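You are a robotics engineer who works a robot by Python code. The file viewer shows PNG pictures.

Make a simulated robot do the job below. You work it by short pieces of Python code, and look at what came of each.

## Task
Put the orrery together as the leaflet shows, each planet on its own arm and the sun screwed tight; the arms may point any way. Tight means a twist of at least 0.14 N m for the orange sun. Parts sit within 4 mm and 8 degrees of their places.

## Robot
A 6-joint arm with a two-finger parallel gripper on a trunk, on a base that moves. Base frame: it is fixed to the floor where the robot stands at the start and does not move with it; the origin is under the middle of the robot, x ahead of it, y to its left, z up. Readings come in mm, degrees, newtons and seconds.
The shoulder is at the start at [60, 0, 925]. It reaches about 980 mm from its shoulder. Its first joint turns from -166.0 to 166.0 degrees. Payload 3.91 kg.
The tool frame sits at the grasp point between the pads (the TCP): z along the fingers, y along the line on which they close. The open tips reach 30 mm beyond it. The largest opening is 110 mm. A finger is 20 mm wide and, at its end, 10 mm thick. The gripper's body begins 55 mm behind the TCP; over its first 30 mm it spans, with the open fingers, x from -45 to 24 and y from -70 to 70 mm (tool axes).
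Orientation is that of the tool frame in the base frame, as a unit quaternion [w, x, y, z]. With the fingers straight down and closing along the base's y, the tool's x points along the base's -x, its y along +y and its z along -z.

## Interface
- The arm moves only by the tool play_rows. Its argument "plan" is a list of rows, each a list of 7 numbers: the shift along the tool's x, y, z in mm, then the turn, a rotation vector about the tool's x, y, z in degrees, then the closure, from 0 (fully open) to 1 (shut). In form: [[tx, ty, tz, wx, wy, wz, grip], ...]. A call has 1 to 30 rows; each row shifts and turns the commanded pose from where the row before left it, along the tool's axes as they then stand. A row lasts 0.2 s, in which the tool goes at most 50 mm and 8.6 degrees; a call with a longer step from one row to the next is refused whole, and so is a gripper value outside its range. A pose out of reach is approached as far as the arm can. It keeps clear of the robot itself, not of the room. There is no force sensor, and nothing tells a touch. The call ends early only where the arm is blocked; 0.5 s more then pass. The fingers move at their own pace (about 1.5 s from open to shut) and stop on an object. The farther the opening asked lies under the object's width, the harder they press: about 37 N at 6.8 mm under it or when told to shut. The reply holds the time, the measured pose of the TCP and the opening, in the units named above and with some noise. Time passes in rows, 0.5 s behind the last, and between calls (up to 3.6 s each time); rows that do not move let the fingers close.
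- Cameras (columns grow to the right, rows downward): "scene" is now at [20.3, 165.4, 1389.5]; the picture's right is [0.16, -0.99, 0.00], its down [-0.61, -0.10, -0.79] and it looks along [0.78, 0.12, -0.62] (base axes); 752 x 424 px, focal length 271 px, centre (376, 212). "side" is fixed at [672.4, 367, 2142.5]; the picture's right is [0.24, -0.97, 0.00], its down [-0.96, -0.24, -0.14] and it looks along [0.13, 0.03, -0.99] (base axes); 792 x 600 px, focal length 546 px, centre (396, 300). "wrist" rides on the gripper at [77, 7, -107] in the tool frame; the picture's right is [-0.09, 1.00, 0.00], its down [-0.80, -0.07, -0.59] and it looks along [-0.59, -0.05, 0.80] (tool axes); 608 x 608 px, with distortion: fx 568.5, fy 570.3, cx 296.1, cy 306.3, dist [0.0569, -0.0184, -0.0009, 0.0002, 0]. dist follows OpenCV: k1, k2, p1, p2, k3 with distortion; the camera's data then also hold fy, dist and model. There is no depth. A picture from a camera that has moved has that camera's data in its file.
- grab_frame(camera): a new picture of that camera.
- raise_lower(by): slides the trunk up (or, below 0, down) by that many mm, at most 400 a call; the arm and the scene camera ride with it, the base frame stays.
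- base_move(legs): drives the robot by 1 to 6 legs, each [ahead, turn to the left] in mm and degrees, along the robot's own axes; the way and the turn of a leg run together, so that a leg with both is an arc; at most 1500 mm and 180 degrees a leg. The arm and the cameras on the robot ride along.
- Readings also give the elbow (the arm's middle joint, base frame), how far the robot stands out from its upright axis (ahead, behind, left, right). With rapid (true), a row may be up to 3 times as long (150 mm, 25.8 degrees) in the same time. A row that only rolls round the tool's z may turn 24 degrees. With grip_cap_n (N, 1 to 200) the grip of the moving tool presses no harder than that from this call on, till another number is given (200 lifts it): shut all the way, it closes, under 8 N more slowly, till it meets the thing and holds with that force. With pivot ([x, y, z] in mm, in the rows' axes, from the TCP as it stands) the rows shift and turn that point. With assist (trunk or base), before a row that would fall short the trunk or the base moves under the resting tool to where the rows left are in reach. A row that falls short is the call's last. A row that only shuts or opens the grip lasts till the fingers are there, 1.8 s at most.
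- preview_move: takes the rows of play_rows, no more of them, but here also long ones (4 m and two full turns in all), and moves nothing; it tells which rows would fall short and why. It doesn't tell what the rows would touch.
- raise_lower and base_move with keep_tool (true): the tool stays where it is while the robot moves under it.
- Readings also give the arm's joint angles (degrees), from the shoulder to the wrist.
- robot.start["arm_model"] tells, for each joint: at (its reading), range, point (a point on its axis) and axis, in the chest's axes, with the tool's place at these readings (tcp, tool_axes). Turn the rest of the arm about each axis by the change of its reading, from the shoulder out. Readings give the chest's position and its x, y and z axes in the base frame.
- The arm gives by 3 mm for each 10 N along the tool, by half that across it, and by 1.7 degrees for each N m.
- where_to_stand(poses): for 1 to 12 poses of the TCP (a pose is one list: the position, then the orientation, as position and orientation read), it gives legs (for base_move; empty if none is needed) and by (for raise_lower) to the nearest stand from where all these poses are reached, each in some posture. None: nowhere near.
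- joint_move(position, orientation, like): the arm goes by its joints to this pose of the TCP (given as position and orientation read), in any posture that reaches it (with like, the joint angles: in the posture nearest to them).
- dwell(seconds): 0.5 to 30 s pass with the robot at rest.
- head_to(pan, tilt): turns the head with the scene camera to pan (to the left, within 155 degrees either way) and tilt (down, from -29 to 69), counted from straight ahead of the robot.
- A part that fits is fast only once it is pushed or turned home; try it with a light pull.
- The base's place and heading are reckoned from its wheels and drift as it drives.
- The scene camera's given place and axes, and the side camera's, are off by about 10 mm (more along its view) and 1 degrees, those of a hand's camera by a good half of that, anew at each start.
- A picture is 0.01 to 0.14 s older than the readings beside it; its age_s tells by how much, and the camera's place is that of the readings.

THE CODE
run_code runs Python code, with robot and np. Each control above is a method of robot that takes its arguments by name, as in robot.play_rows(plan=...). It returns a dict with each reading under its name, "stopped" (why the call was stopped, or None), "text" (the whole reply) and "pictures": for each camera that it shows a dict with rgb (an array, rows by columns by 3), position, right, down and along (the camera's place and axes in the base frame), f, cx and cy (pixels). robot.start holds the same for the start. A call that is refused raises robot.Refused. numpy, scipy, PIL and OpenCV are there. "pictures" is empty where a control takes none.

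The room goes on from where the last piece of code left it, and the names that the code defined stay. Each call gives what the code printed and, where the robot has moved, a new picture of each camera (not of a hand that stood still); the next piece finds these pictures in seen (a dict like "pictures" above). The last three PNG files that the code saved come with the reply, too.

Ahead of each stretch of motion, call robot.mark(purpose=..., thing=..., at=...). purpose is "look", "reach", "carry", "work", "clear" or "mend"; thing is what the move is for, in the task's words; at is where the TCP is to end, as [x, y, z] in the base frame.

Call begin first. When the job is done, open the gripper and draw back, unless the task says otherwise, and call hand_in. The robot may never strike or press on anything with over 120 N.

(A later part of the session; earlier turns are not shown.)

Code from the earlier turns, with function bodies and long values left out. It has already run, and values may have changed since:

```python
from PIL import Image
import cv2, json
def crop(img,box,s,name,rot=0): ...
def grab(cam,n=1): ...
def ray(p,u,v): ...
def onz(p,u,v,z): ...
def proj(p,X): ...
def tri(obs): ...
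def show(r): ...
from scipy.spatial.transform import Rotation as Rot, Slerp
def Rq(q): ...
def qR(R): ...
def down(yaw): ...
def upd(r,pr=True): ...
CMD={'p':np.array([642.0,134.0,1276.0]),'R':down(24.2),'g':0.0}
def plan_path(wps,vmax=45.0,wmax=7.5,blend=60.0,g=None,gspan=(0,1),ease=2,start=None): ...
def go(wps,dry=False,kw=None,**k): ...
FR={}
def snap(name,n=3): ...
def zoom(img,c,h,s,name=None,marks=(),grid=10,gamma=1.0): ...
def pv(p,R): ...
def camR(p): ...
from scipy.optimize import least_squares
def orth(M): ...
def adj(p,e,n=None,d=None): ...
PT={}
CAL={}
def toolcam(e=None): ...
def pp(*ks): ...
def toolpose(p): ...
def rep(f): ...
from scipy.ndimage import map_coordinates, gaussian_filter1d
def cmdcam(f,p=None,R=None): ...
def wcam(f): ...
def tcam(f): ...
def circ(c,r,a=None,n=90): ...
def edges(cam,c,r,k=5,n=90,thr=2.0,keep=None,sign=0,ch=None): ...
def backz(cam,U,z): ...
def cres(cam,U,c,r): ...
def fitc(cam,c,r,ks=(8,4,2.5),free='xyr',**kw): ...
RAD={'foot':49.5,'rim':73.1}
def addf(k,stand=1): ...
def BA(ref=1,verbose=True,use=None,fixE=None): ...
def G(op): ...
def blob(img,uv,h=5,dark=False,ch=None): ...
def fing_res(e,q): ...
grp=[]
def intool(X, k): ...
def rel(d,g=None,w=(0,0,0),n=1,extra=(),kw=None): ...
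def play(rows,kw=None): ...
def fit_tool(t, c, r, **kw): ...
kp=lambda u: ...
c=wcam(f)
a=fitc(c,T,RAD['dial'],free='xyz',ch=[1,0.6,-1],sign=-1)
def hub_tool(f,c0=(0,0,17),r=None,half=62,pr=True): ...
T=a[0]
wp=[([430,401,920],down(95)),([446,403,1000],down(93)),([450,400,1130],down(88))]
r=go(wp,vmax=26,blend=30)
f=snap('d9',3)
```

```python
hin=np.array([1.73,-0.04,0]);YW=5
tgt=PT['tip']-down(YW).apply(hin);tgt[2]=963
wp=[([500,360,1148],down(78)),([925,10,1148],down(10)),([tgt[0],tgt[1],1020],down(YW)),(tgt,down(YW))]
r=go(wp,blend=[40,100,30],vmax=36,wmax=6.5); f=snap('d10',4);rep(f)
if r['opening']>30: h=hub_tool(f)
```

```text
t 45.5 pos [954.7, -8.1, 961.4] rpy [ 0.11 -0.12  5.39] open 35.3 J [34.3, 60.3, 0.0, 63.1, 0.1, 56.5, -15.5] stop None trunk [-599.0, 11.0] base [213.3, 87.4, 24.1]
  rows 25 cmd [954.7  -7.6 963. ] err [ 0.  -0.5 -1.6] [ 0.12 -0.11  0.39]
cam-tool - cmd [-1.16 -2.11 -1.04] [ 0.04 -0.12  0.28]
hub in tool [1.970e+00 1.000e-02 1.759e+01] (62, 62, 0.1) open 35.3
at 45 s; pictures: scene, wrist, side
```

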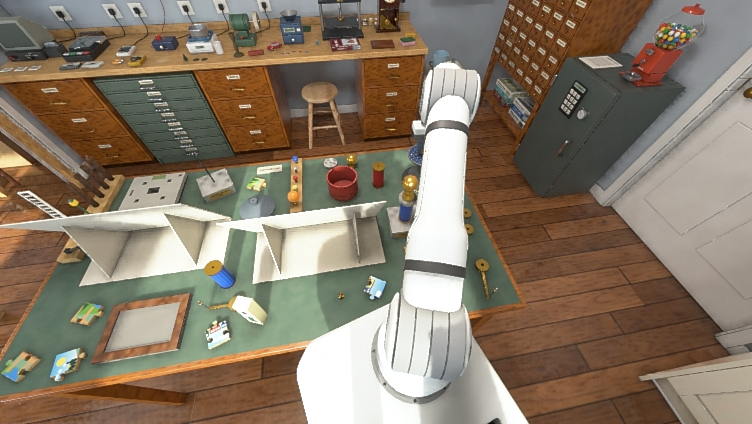

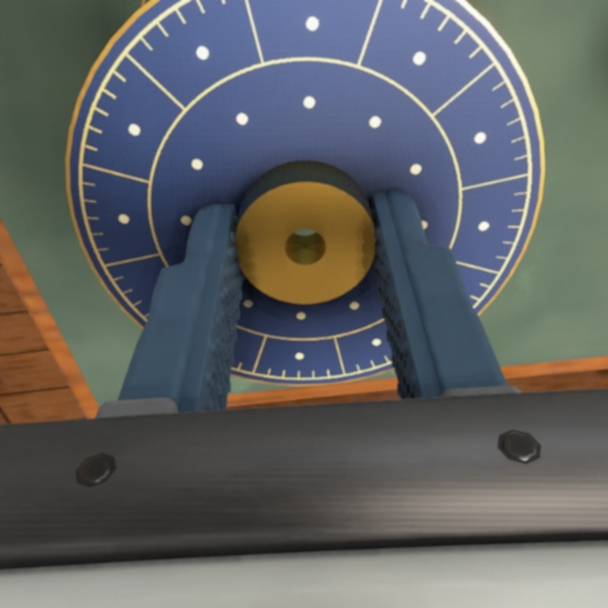

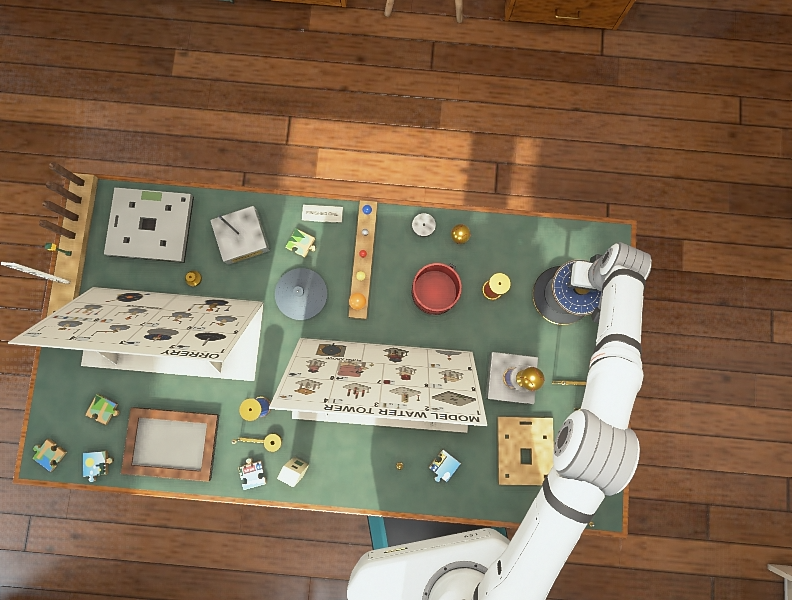

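```python
def line_edges(f,A,B,n=30,k=8,ch=(1,-0.8,-0.2),keep=None,thr=2):
    A,B=np.array(A,float),np.array(B,float);d=(B-A)/np.linalg.norm(B-A);nn=np.array([d[1],-d[0]]);t=np.arange(-k-1,k+1.01,.25);out=[]
    img=f['f32']@np.array(ch,float)
    for s_ in np.linspace(0,1,n):
        u=A+s_*(B-A)
        if keep and not keep(u): continue
        pr=np.mean([map_coordinates(img,(u+t[:,None]*nn+o*d).T[::-1],order=1,mode='nearest') for o in(-1,0,1)],0)
        g=np.abs(gaussian_filter1d(pr,3,order=1)*4);i=4+np.argmax(g[4:-4])
        if g[i]<thr or i in(4,len(t)-5): continue
        dd=0.5*(g[i-1]-g[i+1])/(g[i-1]-2*g[i]+g[i+1]-1e-9);out.append(u+(t[i]+.25*dd)*nn)
    return np.array(out)
def readR(f):
    return Rot.concatenate([f['tR'],toolpose(f)[1]]).mean()
def readP(f): return (f['tp']+toolpose(f)[0])/2
ZT=800.0
E1={'s2':(np.r_[line_edges(FR['s2'],(2,219),(25,262),8),line_edges(FR['s2'],(82,366),(100,402),8)],line_edges(FR['s2'],(120,406),(560,360),40)),
    'd4':(line_edges(FR['d4'],(3,222),(100,407),30),np.r_[line_edges(FR['d4'],(120,410),(200,402),10,k=5),line_edges(FR['d4'],(400,380),(600,358),20)]),
    'd10':(line_edges(FR['d10'],(3,225),(94,398),30),np.r_[line_edges(FR['d10'],(240,392),(390,377),15,k=5),line_edges(FR['d10'],(510,364),(602,355),12)])}
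ims=[]
for k,(L,Fa) in E1.items():
    f=FR[k];c=adj(cmdcam(f,readP(f),readR(f)),CAL['E']['wrist'])
    XL,_=backz(c,L,ZT);XF,_=backz(c,Fa,ZT)
    pl=np.polyfit(XL[:,0]-1080,XL[:,1],1);pf=np.polyfit(XF[:,1],XF[:,0],1)
    print(k,'read',readP(f).round(2),'right edge',pl.round(4),np.std(np.polyval(pl,XL[:,0]-1080)-XL[:,1]).round(2),'far edge',pf.round(4),np.std(np.polyval(pf,XF[:,1])-XF[:,0]).round(2))
    if k!='d10':
        b=fitc(c,PT['foot'],RAD['foot'],free='xyz',keep=kp);print('  foot',b[0].round(2))
    else: print('  hole',(readP(f)+readR(f).apply([1.8,0,18])).round(2))
    ims.append(zoom(f['rgb'],(304,220),(304,220),1,marks=[L,Fa],grid=0))
Image.fromarray(np.hstack(ims)).save('a.png')
a=zoom(FR['s2']['rgb'],(145,15),(20,15),12);b=zoom(FR['d4']['rgb'],(145,15),(20,15),12);c_=zoom(FR['d10']['rgb'],(145,15),(20,15),12)
Image.fromarray(np.hstack([a,b,c_])).save('b.png')
```

```text
s2 read [952.79  -7.64 964.68] right edge [ 1.522000e-01 -1.570936e+02] 0.04 far edge [-1.5490000e-01  1.1485897e+03] 0.08
  foot [951.37  -7.21 829.57]
d4 read [950.87  -8.48 962.46] right edge [ 1.519000e-01 -1.559842e+02] 0.04 far edge [-1.5150000e-01  1.1481554e+03] 0.06
  foot [950.58  -6.31 829.86]
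d10 read [954.11  -8.92 961.68] right edge [ 1.50200e-01 -1.57985e+02] 0.03 far edge [-1.5040000e-01  1.1485695e+03] 0.84
  hole [952.35  -9.06 943.68]
at 45 s; pictures: a.png, b.png
```

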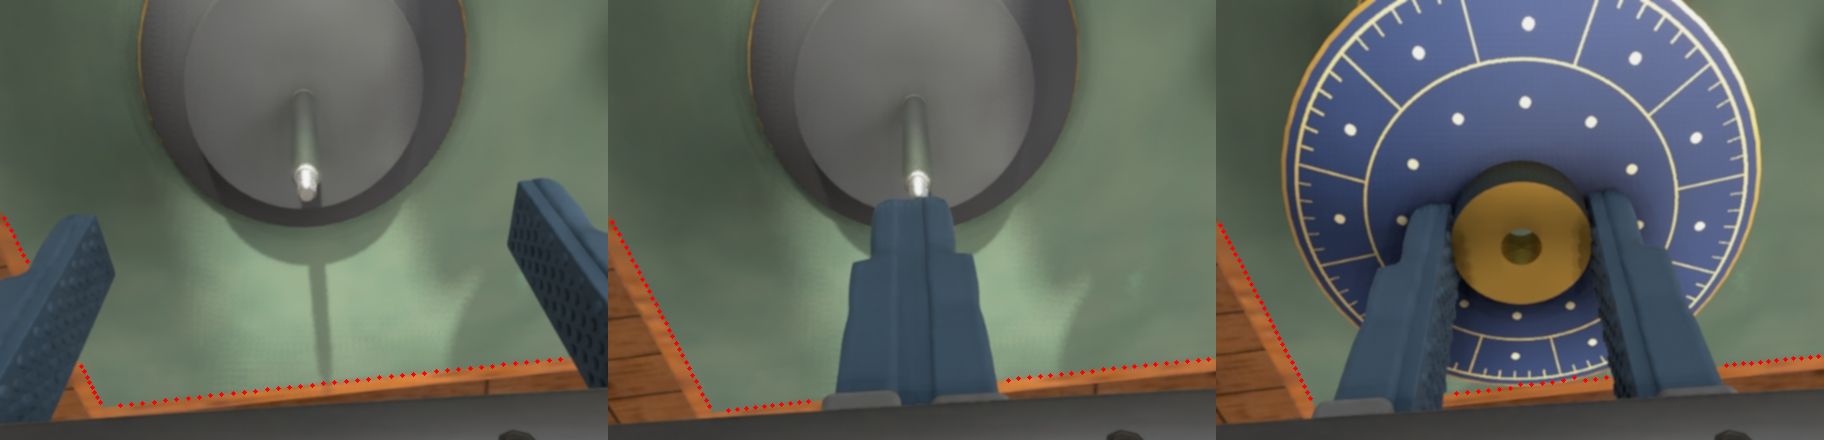

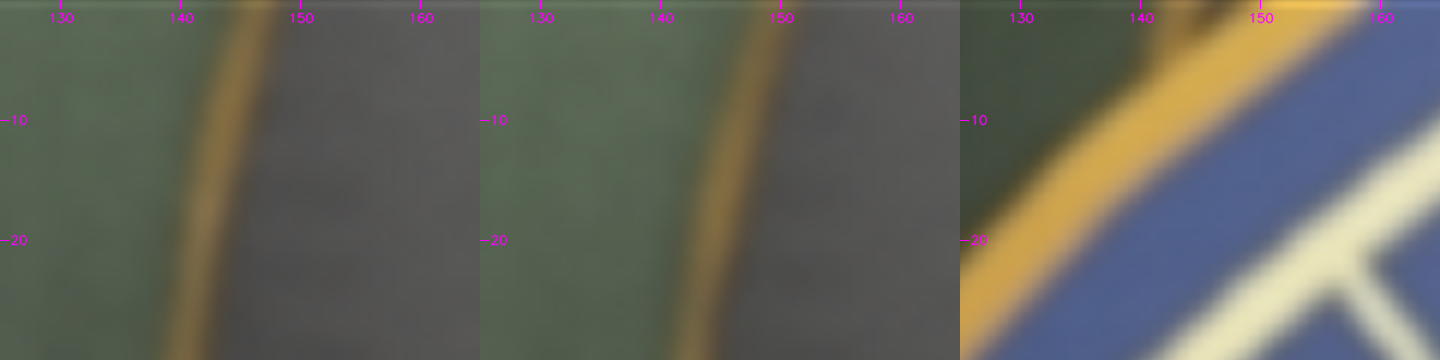

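```python
p=CMD['p']+[-1.1,1.0,0]
r=go([(p+[0,0,-7],None),(p+[0,0,-28],None)],vmax=7,ease=1,blend=2); f=snap('d11',4);rep(f)
h=hub_tool(f)
zoom(f['rgb'],(305,245),(80,75),5,'a.png',gamma=0.8);
```

```text
t 47.1 pos [954.4, -6.6, 934.2] rpy [-0.02 -0.34  5.39] open 35.3 J [34.2, 62.4, 0.0, 63.5, 0.1, 53.7, -15.5] stop None trunk [-599.0, 11.0] base [213.3, 87.4, 24.1]
  rows 6 cmd [953.6  -6.6 935. ] err [ 0.8  0.  -0.8] [ 0.01 -0.34  0.39]
cam-tool - cmd [-1.12 -0.36 -1.39] [ 0.03 -0.3   0.41]
hub in tool [1.870e+00 1.000e-02 1.772e+01] (62, 62, 0.14) open 35.3
at 47 s; pictures: scene, wrist, side, a.png
```

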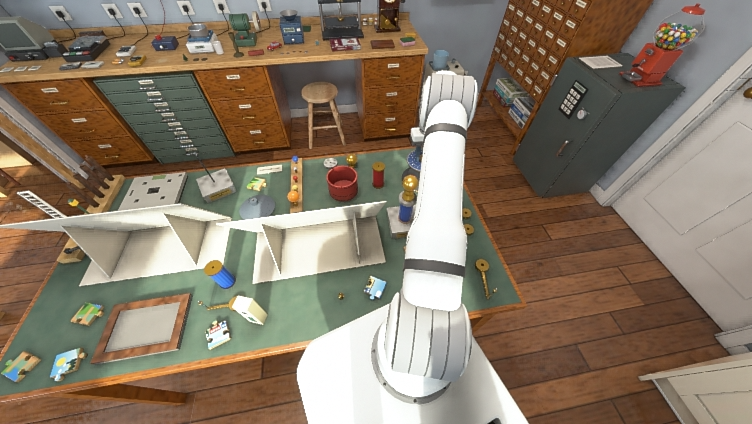

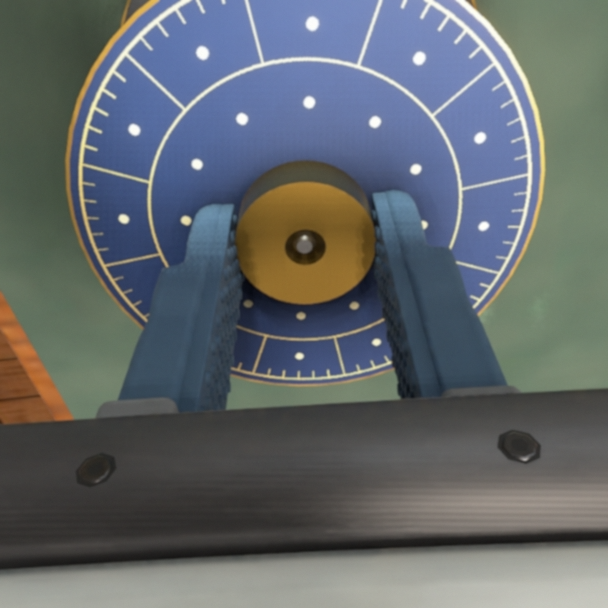

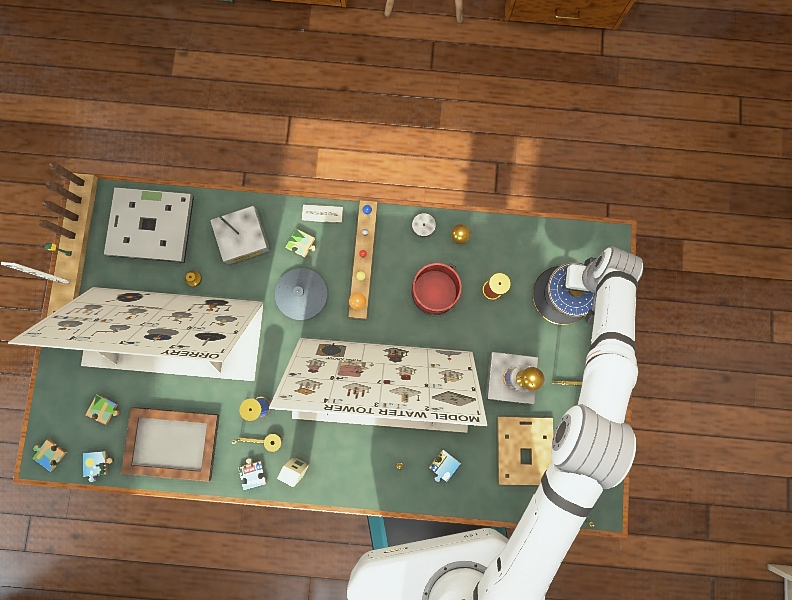

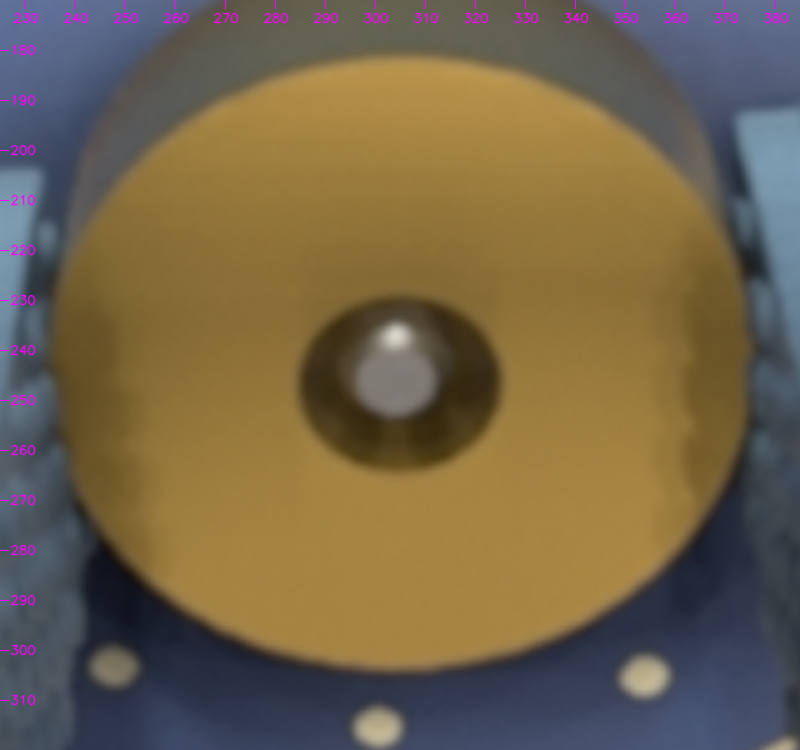

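```python
p=CMD['p'].copy()
r=go([(p+[0,0,-72.5],None)],vmax=13,ease=2); f=snap('d12',4);rep(f)
h=hub_tool(f)
```

```text
t 49.0 pos [954.6, -4.9, 863.2] rpy [-0.02 -0.34  5.39] open 35.3 J [34.2, 69.3, 0.0, 61.0, 0.1, 49.4, -15.4] stop None trunk [-599.0, 11.0] base [213.3, 87.4, 24.1]
  rows 8 cmd [953.6  -6.6 862.5] err [1.  1.7 0.7] [ 0.01 -0.34  0.39]
cam-tool - cmd [-0.99  0.16  1.28] [-0.02 -0.21  0.26]
hub in tool [ 1.73  0.   17.88] (53, 53, 0.12) open 35.3
at 49 s; pictures: scene, wrist, side
```

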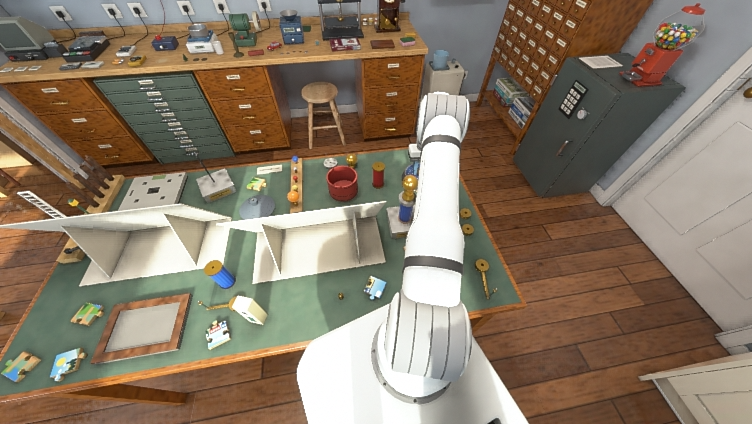

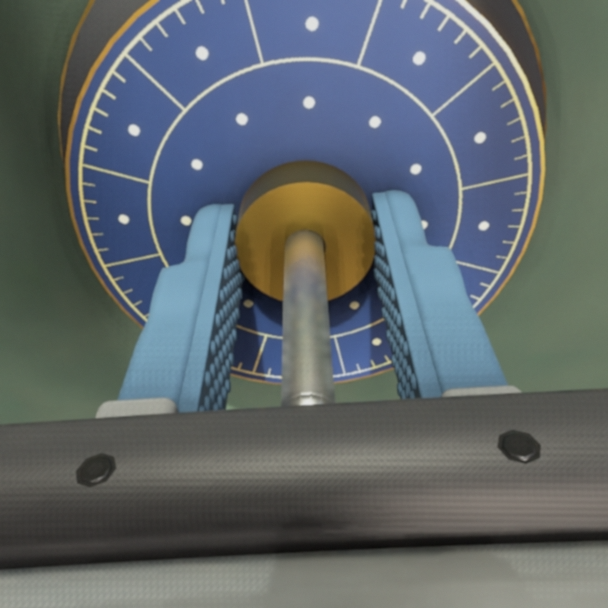

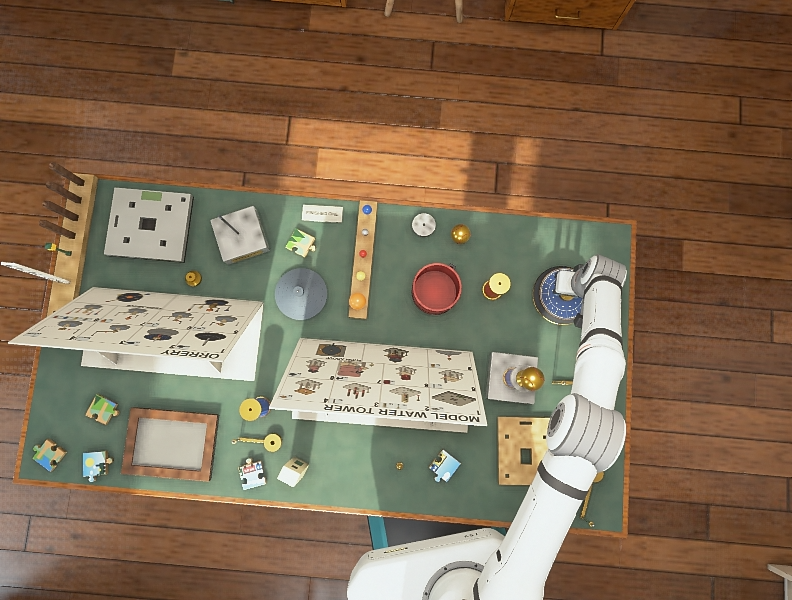

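```python
pp('a1hub','a1pin','a2hub','a2pin','a4hub','a4pin','a3pin')
A1=PT['a1hub'];d=PT['a1pin']-A1;y1=float(np.degrees(np.arctan2(d[1],d[0])));print(y1,np.linalg.norm(d[:2]))
robot.mark(purpose='clear',thing='blue dial',at=[953,-7,950])
r=rel([0,0,0],g=G(58))
p=CMD['p'].copy()
robot.mark(purpose='reach',thing='longest arm',at=[float(A1[0]),float(A1[1]),832])
wp=[([p[0],p[1],975],down(5)),([A1[0]+5,A1[1],960],down(y1-6)),([A1[0],A1[1],880],down(y1))]
rows,poses=go(wp,dry=True,blend=[40,50])
print(np.array([p for p,R in poses]).round(0).tolist())
r=go(wp,blend=[40,50]);f=snap('a1_0',4);rep(f)
c=wcam(f)
a=fitc(c,A1,21,ks=(14,6,3),ch=[1,0.6,-1],sign=-1);print(a[0].round(2),a[1],a[3])
```

```text
a1hub [ 766.3 -156.9  813.9] [1.1 0.9 1.8]
a1pin [739.3 -29.3 890.8] [0.8 0.6 1.8]
a2hub [ 554.1 -162.9  813.9] [0.9 0.9 1.8]
a2pin [ 449.  -155.1  877.6] [0.9 0.9 1.8]
a4hub [ 694.3 -148.4  813.9] [1.  0.9 1.8]
a4pin [688.7 -93.4 846.7] [1.1 0.8 2. ]
a3pin [434.6 670.1 860. ] [1.2 2.  2.6]
101.92168817279544 130.451586910433
t 49.7 pos [952.2, -4.9, 862.4] rpy [0.12 0.11 5.39] open 58.1 J [34.1, 69.5, 0.0, 60.8, 0.0, 49.8, -15.2] stop None trunk [-599.0, 11.0] base [213.3, 87.4, 24.1]
  cmd [953.6  -6.6 862.5] err [-1.4  1.7 -0.1] [0.11 0.12 0.39]
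19 rows; every row is in reach
[[954.0, -7.0, 877.0], [954.0, -7.0, 906.0], [952.0, -8.0, 949.0], [940.0, -18.0, 970.0], [931.0, -25.0, 972.0], [918.0, -36.0, 972.0], [903.0, -48.0, 971.0], [889.0, -60.0, 970.0], [874.0, -72.0, 968.0], [860.0, -84.0, 967.0], [845.0, -96.0, 966.0], [831.0, -108.0, 965.0], [817.0, -120.0, 964.0], [803.0, -131.0, 962.0], [794.0, -138.0, 959.0], [787.0, -144.0, 955.0], [770.0, -156.0, 923.0], [767.0, -157.0, 894.0], [766.0, -157.0, 880.0]]
t 54.0 pos [766.3, -157.5, 879.6] rpy [  0.34   0.13 101.86] open 58.1 J [52.8, 53.4, 0.0, 95.6, -0.5, 31.1, -130.0] stop None trunk [-599.0, 11.0] base [213.3, 87.4, 24.1]
  rows 19 cmd [ 766.3 -156.9  880. ] err [ 0.  -0.6 -0.4] [-0.19  0.31 -0.06]
cam-tool - cmd [-0.5  -1.08 -1.05] [-0.14  0.25 -0.12]
[ 767.15 -154.47  813.91] 21.069094194433998 (60, 85, 0.42)
at 54 s; pictures: scene, wrist, side
```

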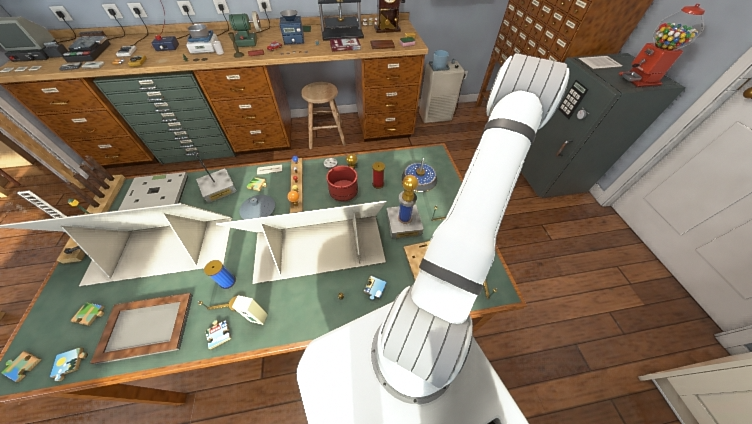

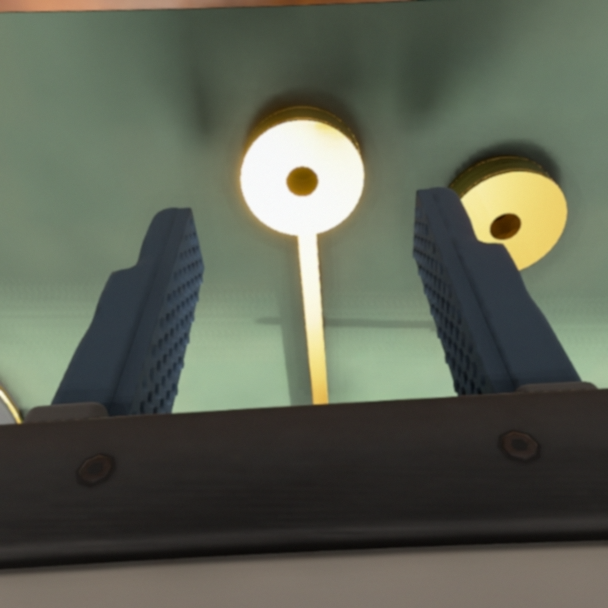

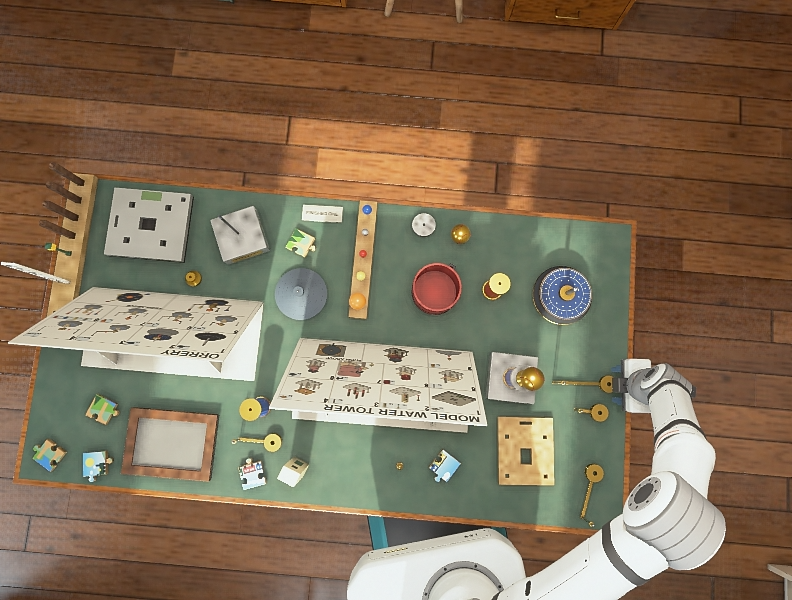

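```python
f=FR['a1_0'];c=wcam(f)
a=fitc(c,[767.1,-154.5,813.9],21,ks=(6,3),sign=-1);print(a[0].round(2),a[1],a[3])
h=fitc(c,a[0],5.2,ks=(4,3),sign=1);print(h[0].round(2),h[1],h[3])
a4=fitc(c,PT['a4hub']+[1,2,0],21,ks=(10,5,3),ch=[1,0.3,-.5],sign=-1,keep=lambda u:u[0]>480 and u[1]<240);print(a4[0].round(2),a4[1],a4[3])
m=proj(c,circ([a[0][0],a[0][1],800],21,n=60))
zoom(f['rgb'],(302,170),(80,80),6,'a.png',marks=[a[2],h[2],m],gamma=0.7)
print(onz(c,319.5,400,809).round(1),onz(c,307.5,240,809).round(1))
```

```text
[ 766.41 -154.34  813.9 ] 20.34340728164476 (86, 86, 0.18)
[ 766.39 -154.39  813.9 ] 5.122260203303937 (90, 90, 0.1)
[ 694.25 -146.23  813.91] 20.084144120320154 (36, 36, 0.18)
[744.3 -47.2 809. ] [ 761.  -129.6  809. ]
at 54 s; pictures: a.png
```

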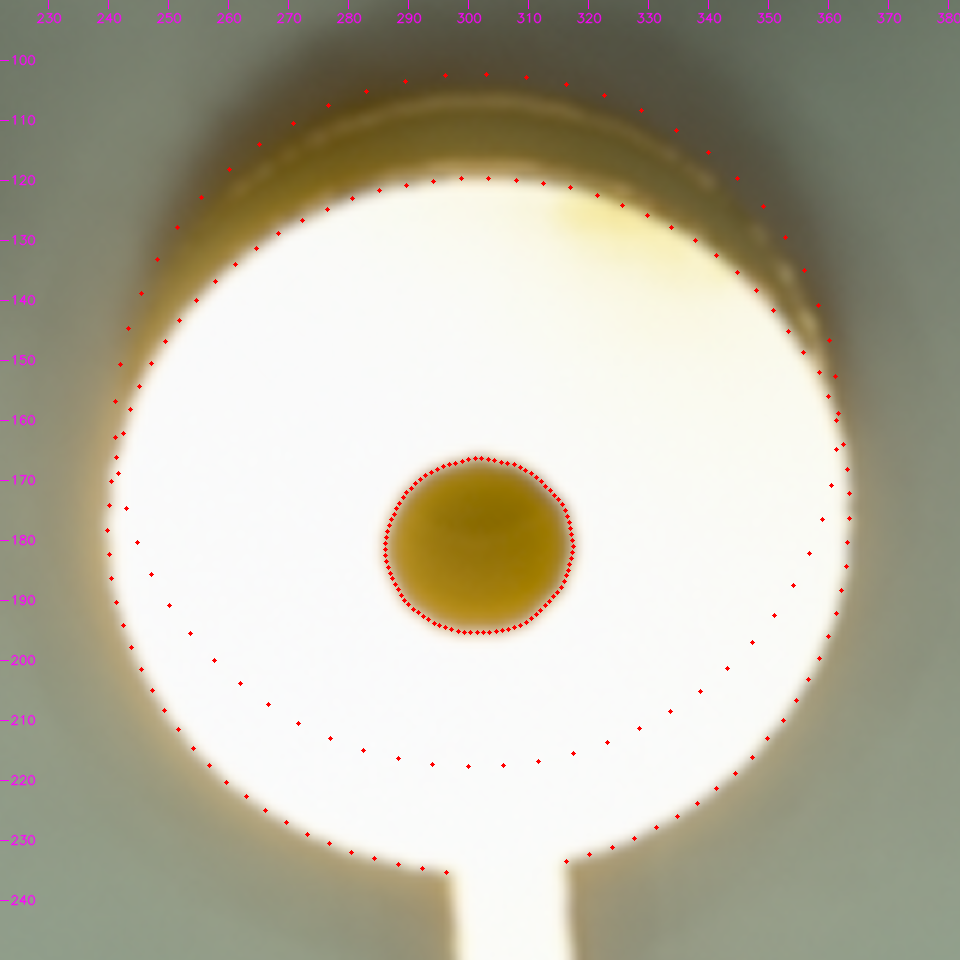

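```python
RAD['hub']=20.2
def hubfit(cam,c0,r=None,ks=(12,6,3),free='xyz',keep=None):
    return fitc(cam,c0,r or RAD['hub'],ks=ks,free=free,ch=[0.8,0.4,-0.3],sign=-1,keep=keep)
def ahub_tool(f,c0=(0,0,17.5),half=68):
    t=tcam(f);a=hubfit(t,c0,keep=lambda u:abs(u[0]-305)<half)
    h=fitc(t,a[0],5.2,ks=(4,3),sign=1)
    print('hub in tool',a[0].round(2),a[3],'hole',h[0].round(2),round(h[1],2),h[3],'open',f['open']);return a,h
T=h[0]
r=go([([T[0],T[1],850],None),([T[0],T[1],831.5],None)],vmax=18,ease=1,blend=10)
f=snap('a1_1',3);a,h=ahub_tool(f)
if abs(h[0][0])<3 and abs(h[0][1])<3:
    r=rel([0,0,0],g=1.0);f=snap('a1_2',3);a,h=ahub_tool(f)
```

```text
t 55.3 pos [765.9, -154.8, 831.4] rpy [  0.34   0.13 101.86] open 58.1 J [52.6, 58.9, 0.0, 93.7, -0.6, 27.5, -129.6] stop None trunk [-599.0, 11.0] base [213.3, 87.4, 24.1]
  rows 4 cmd [ 766.4 -154.4  831.5] err [-0.5 -0.4 -0.1] [-0.19  0.31 -0.06]
hub in tool [-0.38  0.4  18.16] (59, 59, 0.24) hole [-0.28  0.45 18.16] 5.18 (90, 90, 0.08) open 58.1
t 56.0 pos [765.9, -154.6, 831.0] rpy [2.5000e-01 6.0000e-02 1.0177e+02] open 39.2 J [52.5, 58.9, 0.0, 93.7, -0.6, 27.5, -129.6] stop None trunk [-599.0, 11.0] base [213.3, 87.4, 24.1]
  cmd [ 766.4 -154.4  831.5] err [-0.5 -0.2 -0.5] [-0.11  0.23 -0.15]
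hub in tool [-0.22 -0.02 17.72] (58, 58, 0.19) hole [-0.12  0.05 17.72] 5.19 (90, 90, 0.09) open 39.2
at 56 s; pictures: scene, wrist, side
```

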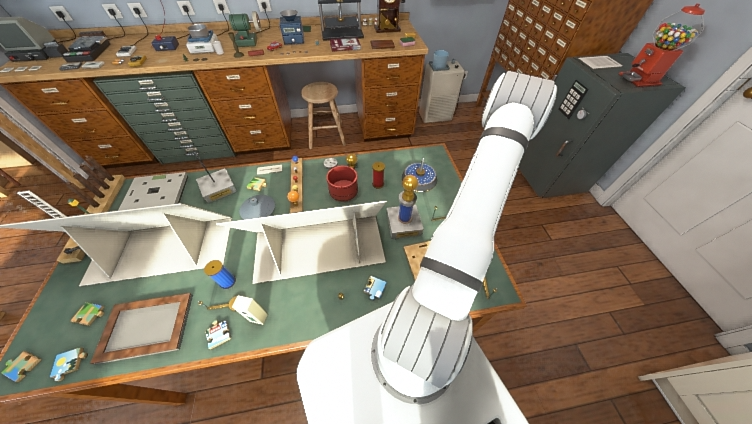

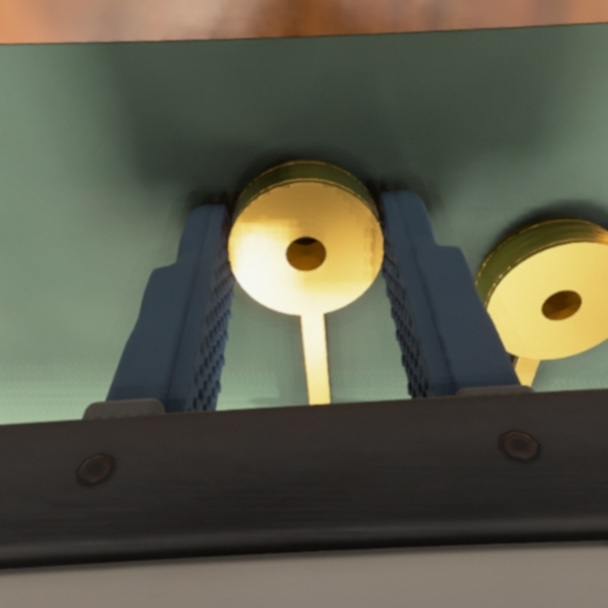

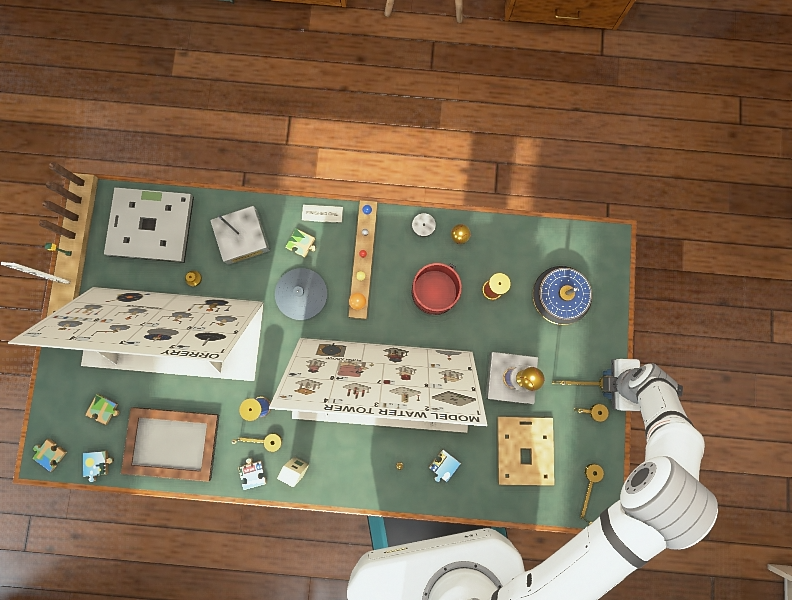

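```python
SH=np.array([952.0,-6.8,916.0]);YW=10
tgt=SH-down(YW).apply([h[0][0],h[0][1],0]);tgt[2]=961
p=CMD['p'].copy()
wp=[([p[0],p[1],985],down(98)),([tgt[0],tgt[1],995],down(YW)),(tgt,down(YW))]
robot.mark(purpose='carry',thing='longest arm',at=[float(tgt[0]),float(tgt[1]),878])
r=go(wp,blend=[60,25],vmax=30,wmax=7); f=snap('a1_3',4);rep(f)
if r['opening']>30: a,h=ahub_tool(f)
```

```text
t 60.7 pos [951.8, -7.5, 961.7] rpy [ 0.   0.  10.1] open 39.2 J [34.3, 60.2, 0.0, 63.5, 0.0, 56.4, -20.0] stop None trunk [-599.0, 11.0] base [213.3, 87.4, 24.1]
  rows 21 cmd [951.9  -6.9 961. ] err [-0.1 -0.6  0.7] [0.  0.  0.1]
cam-tool - cmd [ 1.46 -1.78  0.73] [-0.04 -0.03 -0.03]
hub in tool [ 1.01  0.12 17.75] (44, 55, 0.27) hole [-0.16  0.05 17.75] 5.24 (69, 77, 0.14) open 39.2
at 61 s; pictures: scene, wrist, side
```

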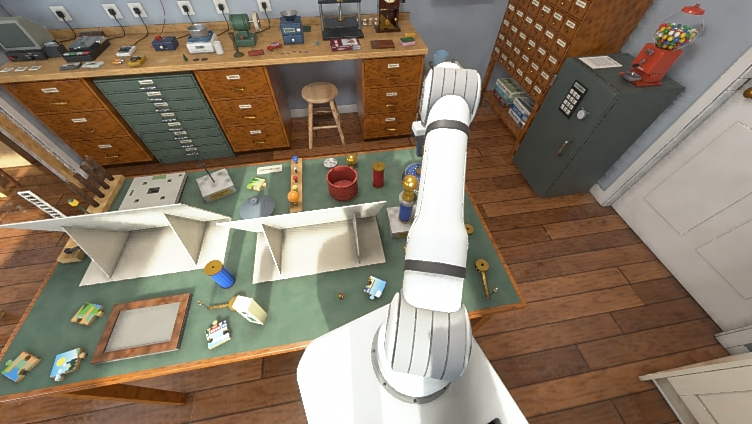

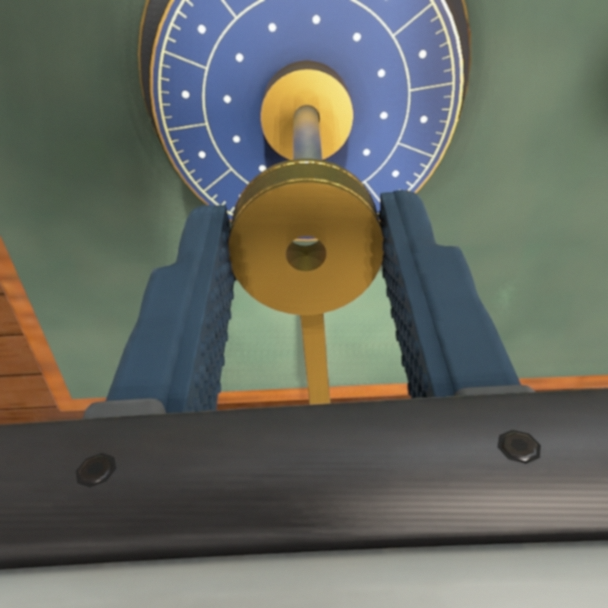

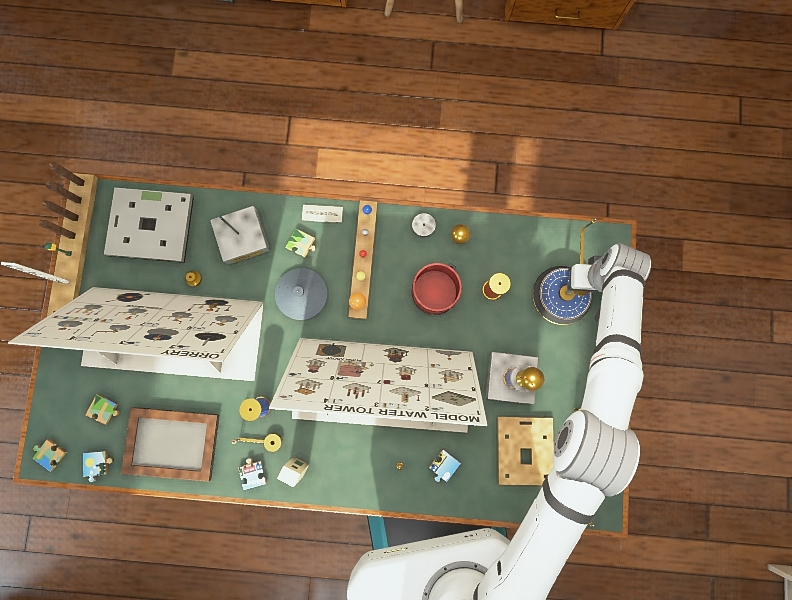

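```python
D_=np.array([PT[k] for k in grp]);s_=least_squares(lambda x:np.linalg.norm(D_[:,:2]-x[:2],axis=1)-x[2],[421,393,32]);RD=s_.x[2];print(s_.x,PT['dial'][2]-D_[:,2].mean())
def hcam(f): return adj(cmdcam(f,f['cp'],readR(f)),CAL['E']['wrist'])
def find_dots(f,c,ctr):
    img=f['f32'];w=img.min(2);g=cv2.GaussianBlur(w,(0,0),1.5)-cv2.GaussianBlur(w,(0,0),6)
    pk=(g==cv2.dilate(g,np.ones((9,9))))&(g>25);out=[]
    for v,u in zip(*np.nonzero(pk)):
        if not(9<u<598 and 9<v<400): continue
        X=onz(c,u,v,ctr[2]);rr=np.linalg.norm(X[:2]-ctr[:2])
        ring=img[[v-8,v+8,v,v],[u,u,u-8,u+8]]
        if (ring[:,2]-ring[:,0]).min()<12: continue
        if abs(rr-RD)<4: out.append((blob(img,(u,v),7),0))
        elif abs(rr-RD*1.56)<4: out.append((blob(img,(u,v),6),1))
    return out
def locate(f,ctr=(952,-7,834.5),ro=None):
    c=hcam(f);ctr=np.array(ctr,float);ds=find_dots(f,c,ctr);U=np.array([d[0] for d in ds]);K=np.array([d[1] for d in ds])
    def res(x):
        X,sc=backz(c,U,x[2]);d=X[:,:2]-x[:2];ang=np.arctan2(d[:,1],d[:,0]);rr=np.linalg.norm(d,axis=1);R_=np.where(K==0,RD,x[4] if ro is None else ro)
        da=(ang-x[3]+np.pi/12)%(np.pi/6)-np.pi/12
        return np.r_[(rr-R_)/sc,da*rr/sc]
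    X,_=backz(c,U,ctr[2]);a0=np.angle(np.exp(12j*np.arctan2(X[:,1]-ctr[1],X[:,0]-ctr[0])).mean())/12
    s=least_squares(res,[*ctr,a0,RD*1.56],loss='cauchy',f_scale=0.7)
    print('dots',len(U),'centre',s.x[:3].round(2),'ang',np.degrees(s.x[3]).round(1),'ro',s.x[4].round(2),'rms',res(s.x).std().round(2))
    return s.x,U,c
f=FR['a1_3'];x,U,c=locate(f)
b=fitc(c,x[:3]+[0,0,12.6],RAD['dial'],ks=(6,3),free='xyz',ch=[1,.6,-1],sign=-1,keep=lambda u:u[1]<150);print('dial hub',b[0].round(2),b[3])
hole=f['cp']+readR(f).apply([-0.15,0.05,25]);print('hole',hole.round(2))
zoom(f['rgb'],(305,140),(180,140),3,'a.png',marks=[U,b[2]],grid=20);
```

```text
[421.06799757 392.72592905  32.58906727] 12.635624869230242
dots 21 centre [951.3   -5.17 831.46] ang -0.8 ro 52.44 rms 13.69
dial hub [951.17  -5.14 844.63] (68, 68, 0.11)
hole [952.03  -6.8  936.  ]
at 61 s; pictures: a.png
```

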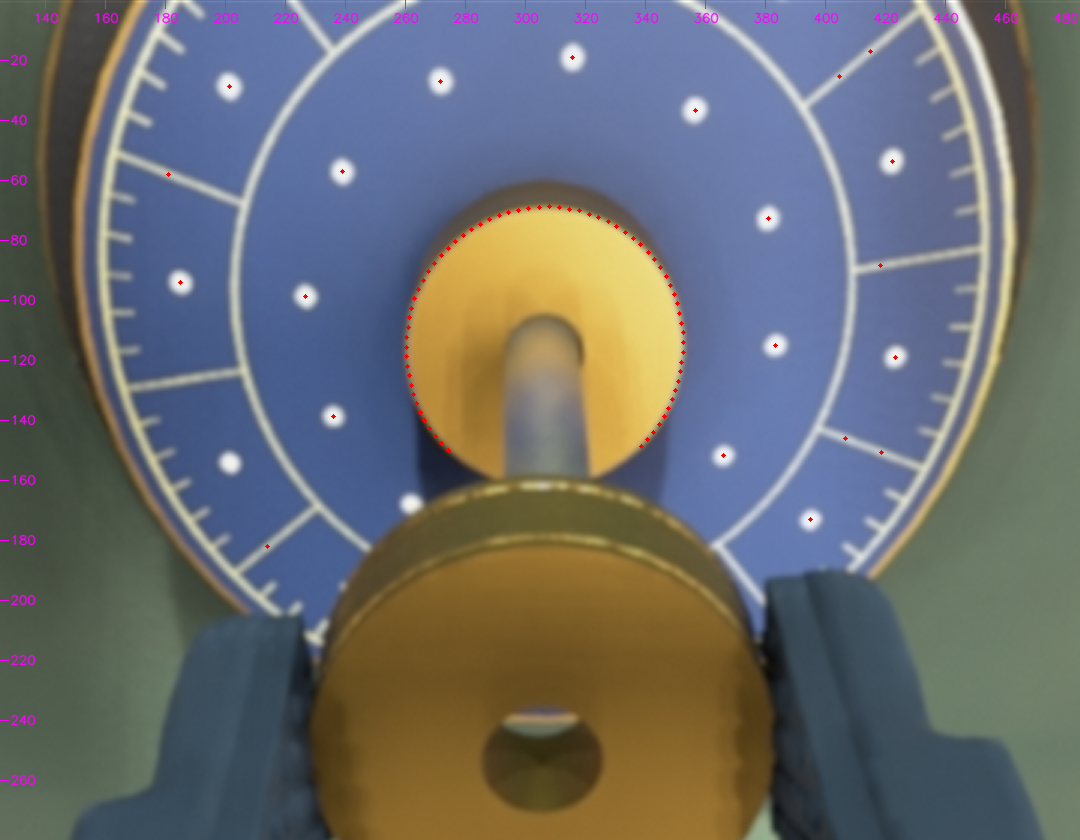

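```python
def enter(dxy,drop=28):
    p=CMD['p']+[dxy[0],dxy[1],0]
    return go([(p+[0,0,-7],None),(p+[0,0,-drop],None)],vmax=7,ease=1,blend=2)
r=enter(b[0][:2]-hole[:2]); f=snap('a1_4',3);rep(f);a,h=ahub_tool(f)
zoom(f['rgb'],(305,245),(80,75),5,'a.png',gamma=0.8);
```

```text
t 62.0 pos [950.8, -5.3, 934.5] rpy [-0.12 -0.1  10.1 ] open 39.2 J [34.2, 62.0, 0.0, 64.3, 0.0, 53.6, -19.9] stop None trunk [-599.0, 11.0] base [213.3, 87.5, 24.1]
  rows 6 cmd [951.   -5.2 933. ] err [-0.2 -0.1  1.5] [-0.1  -0.12  0.1 ]
cam-tool - cmd [-0.67 -1.5   2.5 ] [-0.14 -0.09 -0.  ]
hub in tool [ 2.36  0.16 14.72] (54, 58, 0.3) hole [ 1.76  0.14 14.72] 5.09 (85, 89, 0.12) open 39.2
at 62 s; pictures: scene, wrist, side, a.png
```

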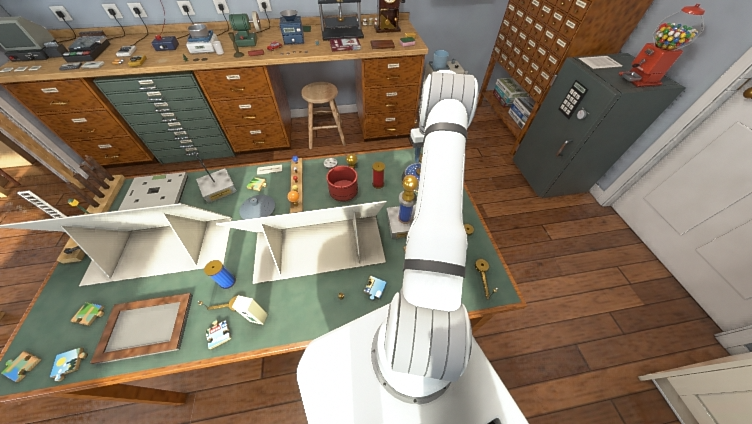

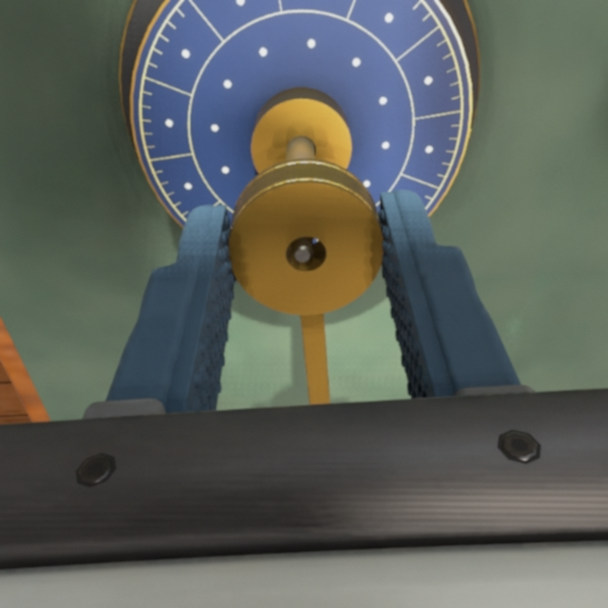

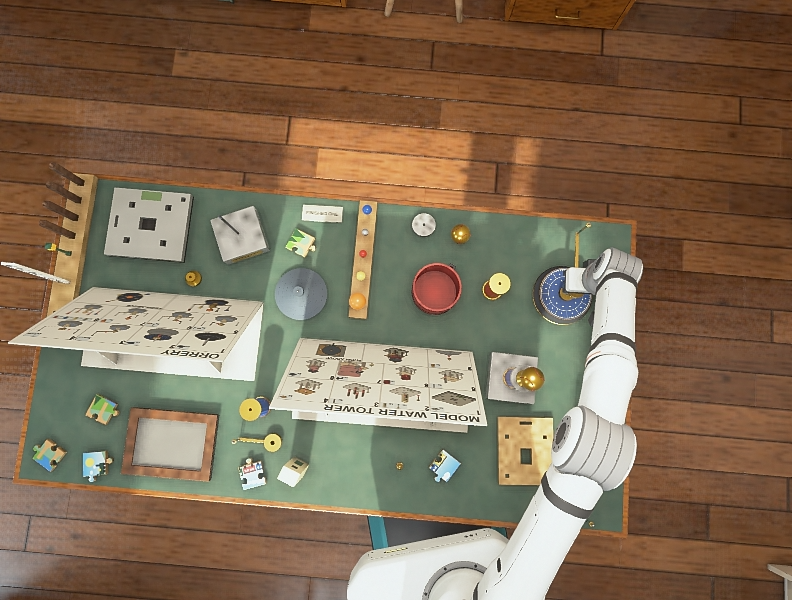

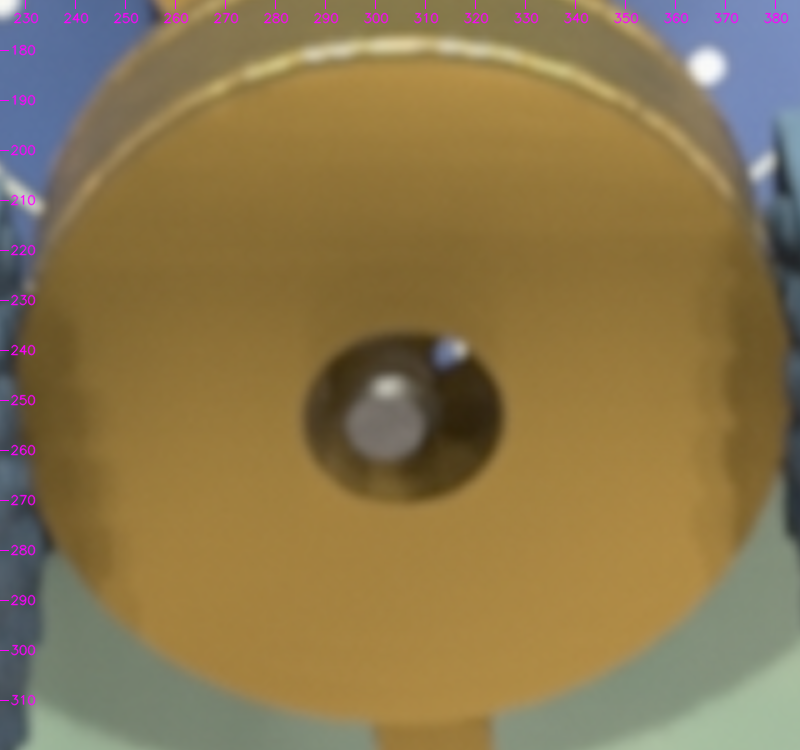

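```python
def dialhub(f,ctr=(951.5,-6,844.6),vmax=150):
    c=hcam(f);b=fitc(c,ctr,RAD['dial'],ks=(8,4,3),free='xyz',ch=[1,.6,-1],sign=-1,keep=lambda u:u[1]<vmax);print('dial hub',b[0].round(2),b[3]);return b
def holepos(f,z=17.7):
    t=tcam(f);h=fitc(t,[0,0,z],5.2,ks=(8,4,3),sign=1);w=f['cp']+readR(f).apply([h[0][0],h[0][1],z+7]);print('hole in tool',h[0].round(2),round(h[1],2),h[3],'world',w.round(2));return h[0],w
b=dialhub(f,vmax=158);hp,hw=holepos(f)
p=CMD['p']+[0.1,-0.8,0]
r=go([(p+[0,0,-3],None),([p[0],p[1],874.0],None)],vmax=11,ease=2,blend=1); f=snap('a1_5',3);rep(f);hp,hw=holepos(f)
```

```text
dial hub [952.97  -5.76 842.64] (50, 50, 0.1)
hole in tool [-0.12  0.04 17.7 ] 5.22 (85, 89, 0.11) world [951.19  -5.2  908.3 ]
t 63.9 pos [952.6, -6.9, 877.3] rpy [-0.12 -0.1   9.98] open 39.3 J [34.2, 67.8, 0.0, 62.0, -0.1, 50.0, -19.8] stop None trunk [-599.0, 11.0] base [213.3, 87.4, 24.1]
  rows 8 cmd [951.1  -6.  874. ] err [ 1.5 -0.9  3.3] [-0.1  -0.12 -0.02]
cam-tool - cmd [-0.   -1.68  2.73] [-0.05 -0.17 -0.03]
hole in tool [ 0.17  0.12 17.7 ] 5.25 (30, 32, 0.43) world [951.    -5.96 849.3 ]
at 64 s; pictures: scene, wrist, side
```

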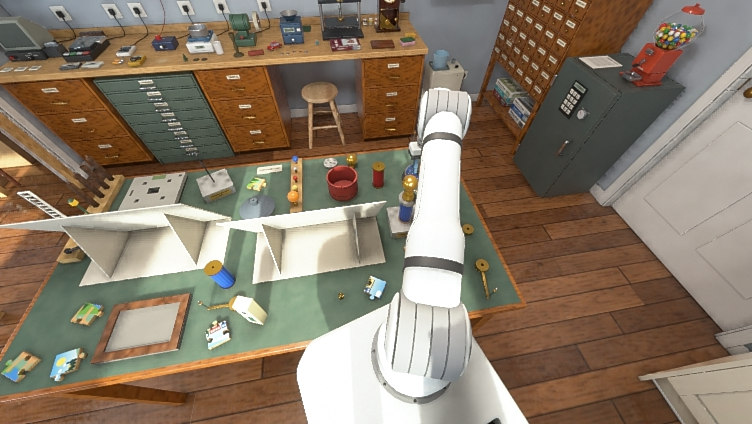

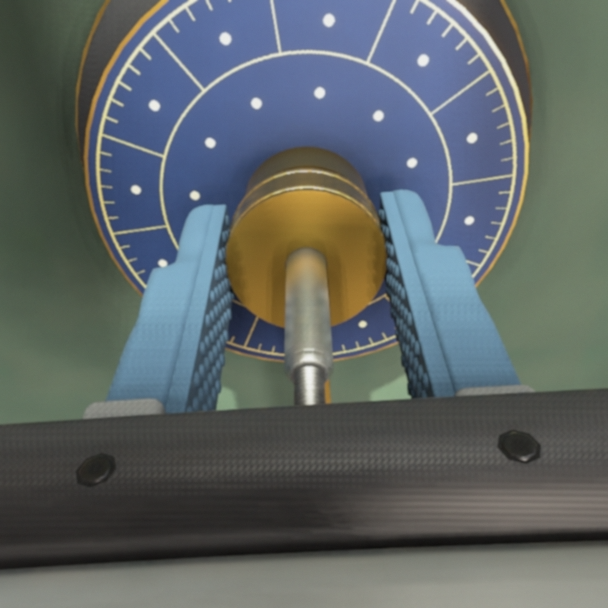

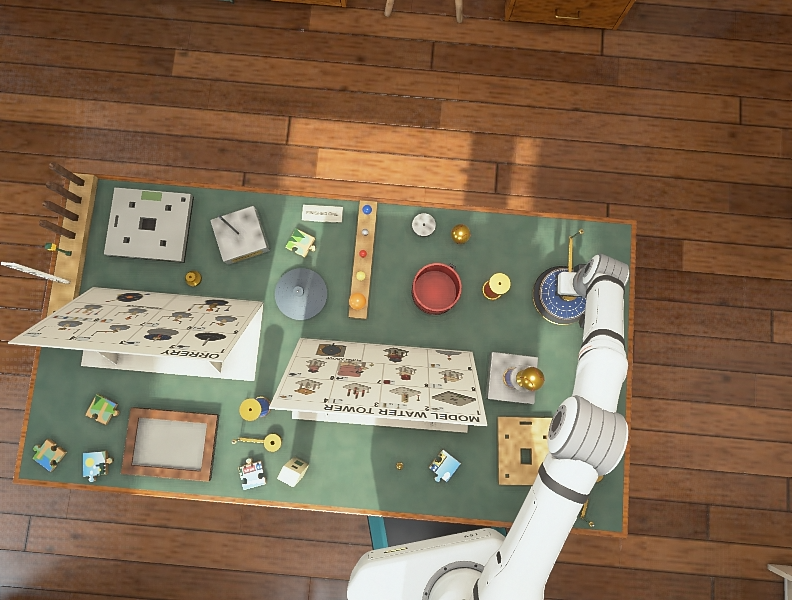

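```python
f=FR['a1_5'];x,U,c=locate(f,(952,-6,829),ro=52.44)
t=tcam(f);dc=CMD['R'].inv().apply(x[:3]-CMD['p']);print('disc in tool',dc.round(2))
a=fitc(t,[0,0,13],RAD['hub'],ks=(8,4,3),free='xyz',ch=[0.8,0.4,-0.3],sign=-1,keep=lambda u:u[1]>215 and abs(u[0]-308)>26);print(a[0].round(2),a[3])
ms=[proj(t,circ([dc[0],dc[1],dc[2]],RAD['dial'],n=40)),proj(t,circ([dc[0],dc[1],dc[2]-12.6],RAD['dial'],n=40)),a[2]]
A=zoom(f['rgb'],(305,240),(100,110),4,gamma=0.7,marks=ms);B=zoom(FR['a1_4']['rgb'],(305,240),(100,110),4,gamma=0.7)
Image.fromarray(np.hstack([A,B])).save('a.png')
```

```text
dots 33 centre [951.51  -5.65 829.09] ang 29.3 ro 50.84 rms 26.22
disc in tool [-0.44  0.29 44.91]
[-0.08 -0.03 11.26] (37, 55, 0.38)
at 64 s; pictures: a.png
```

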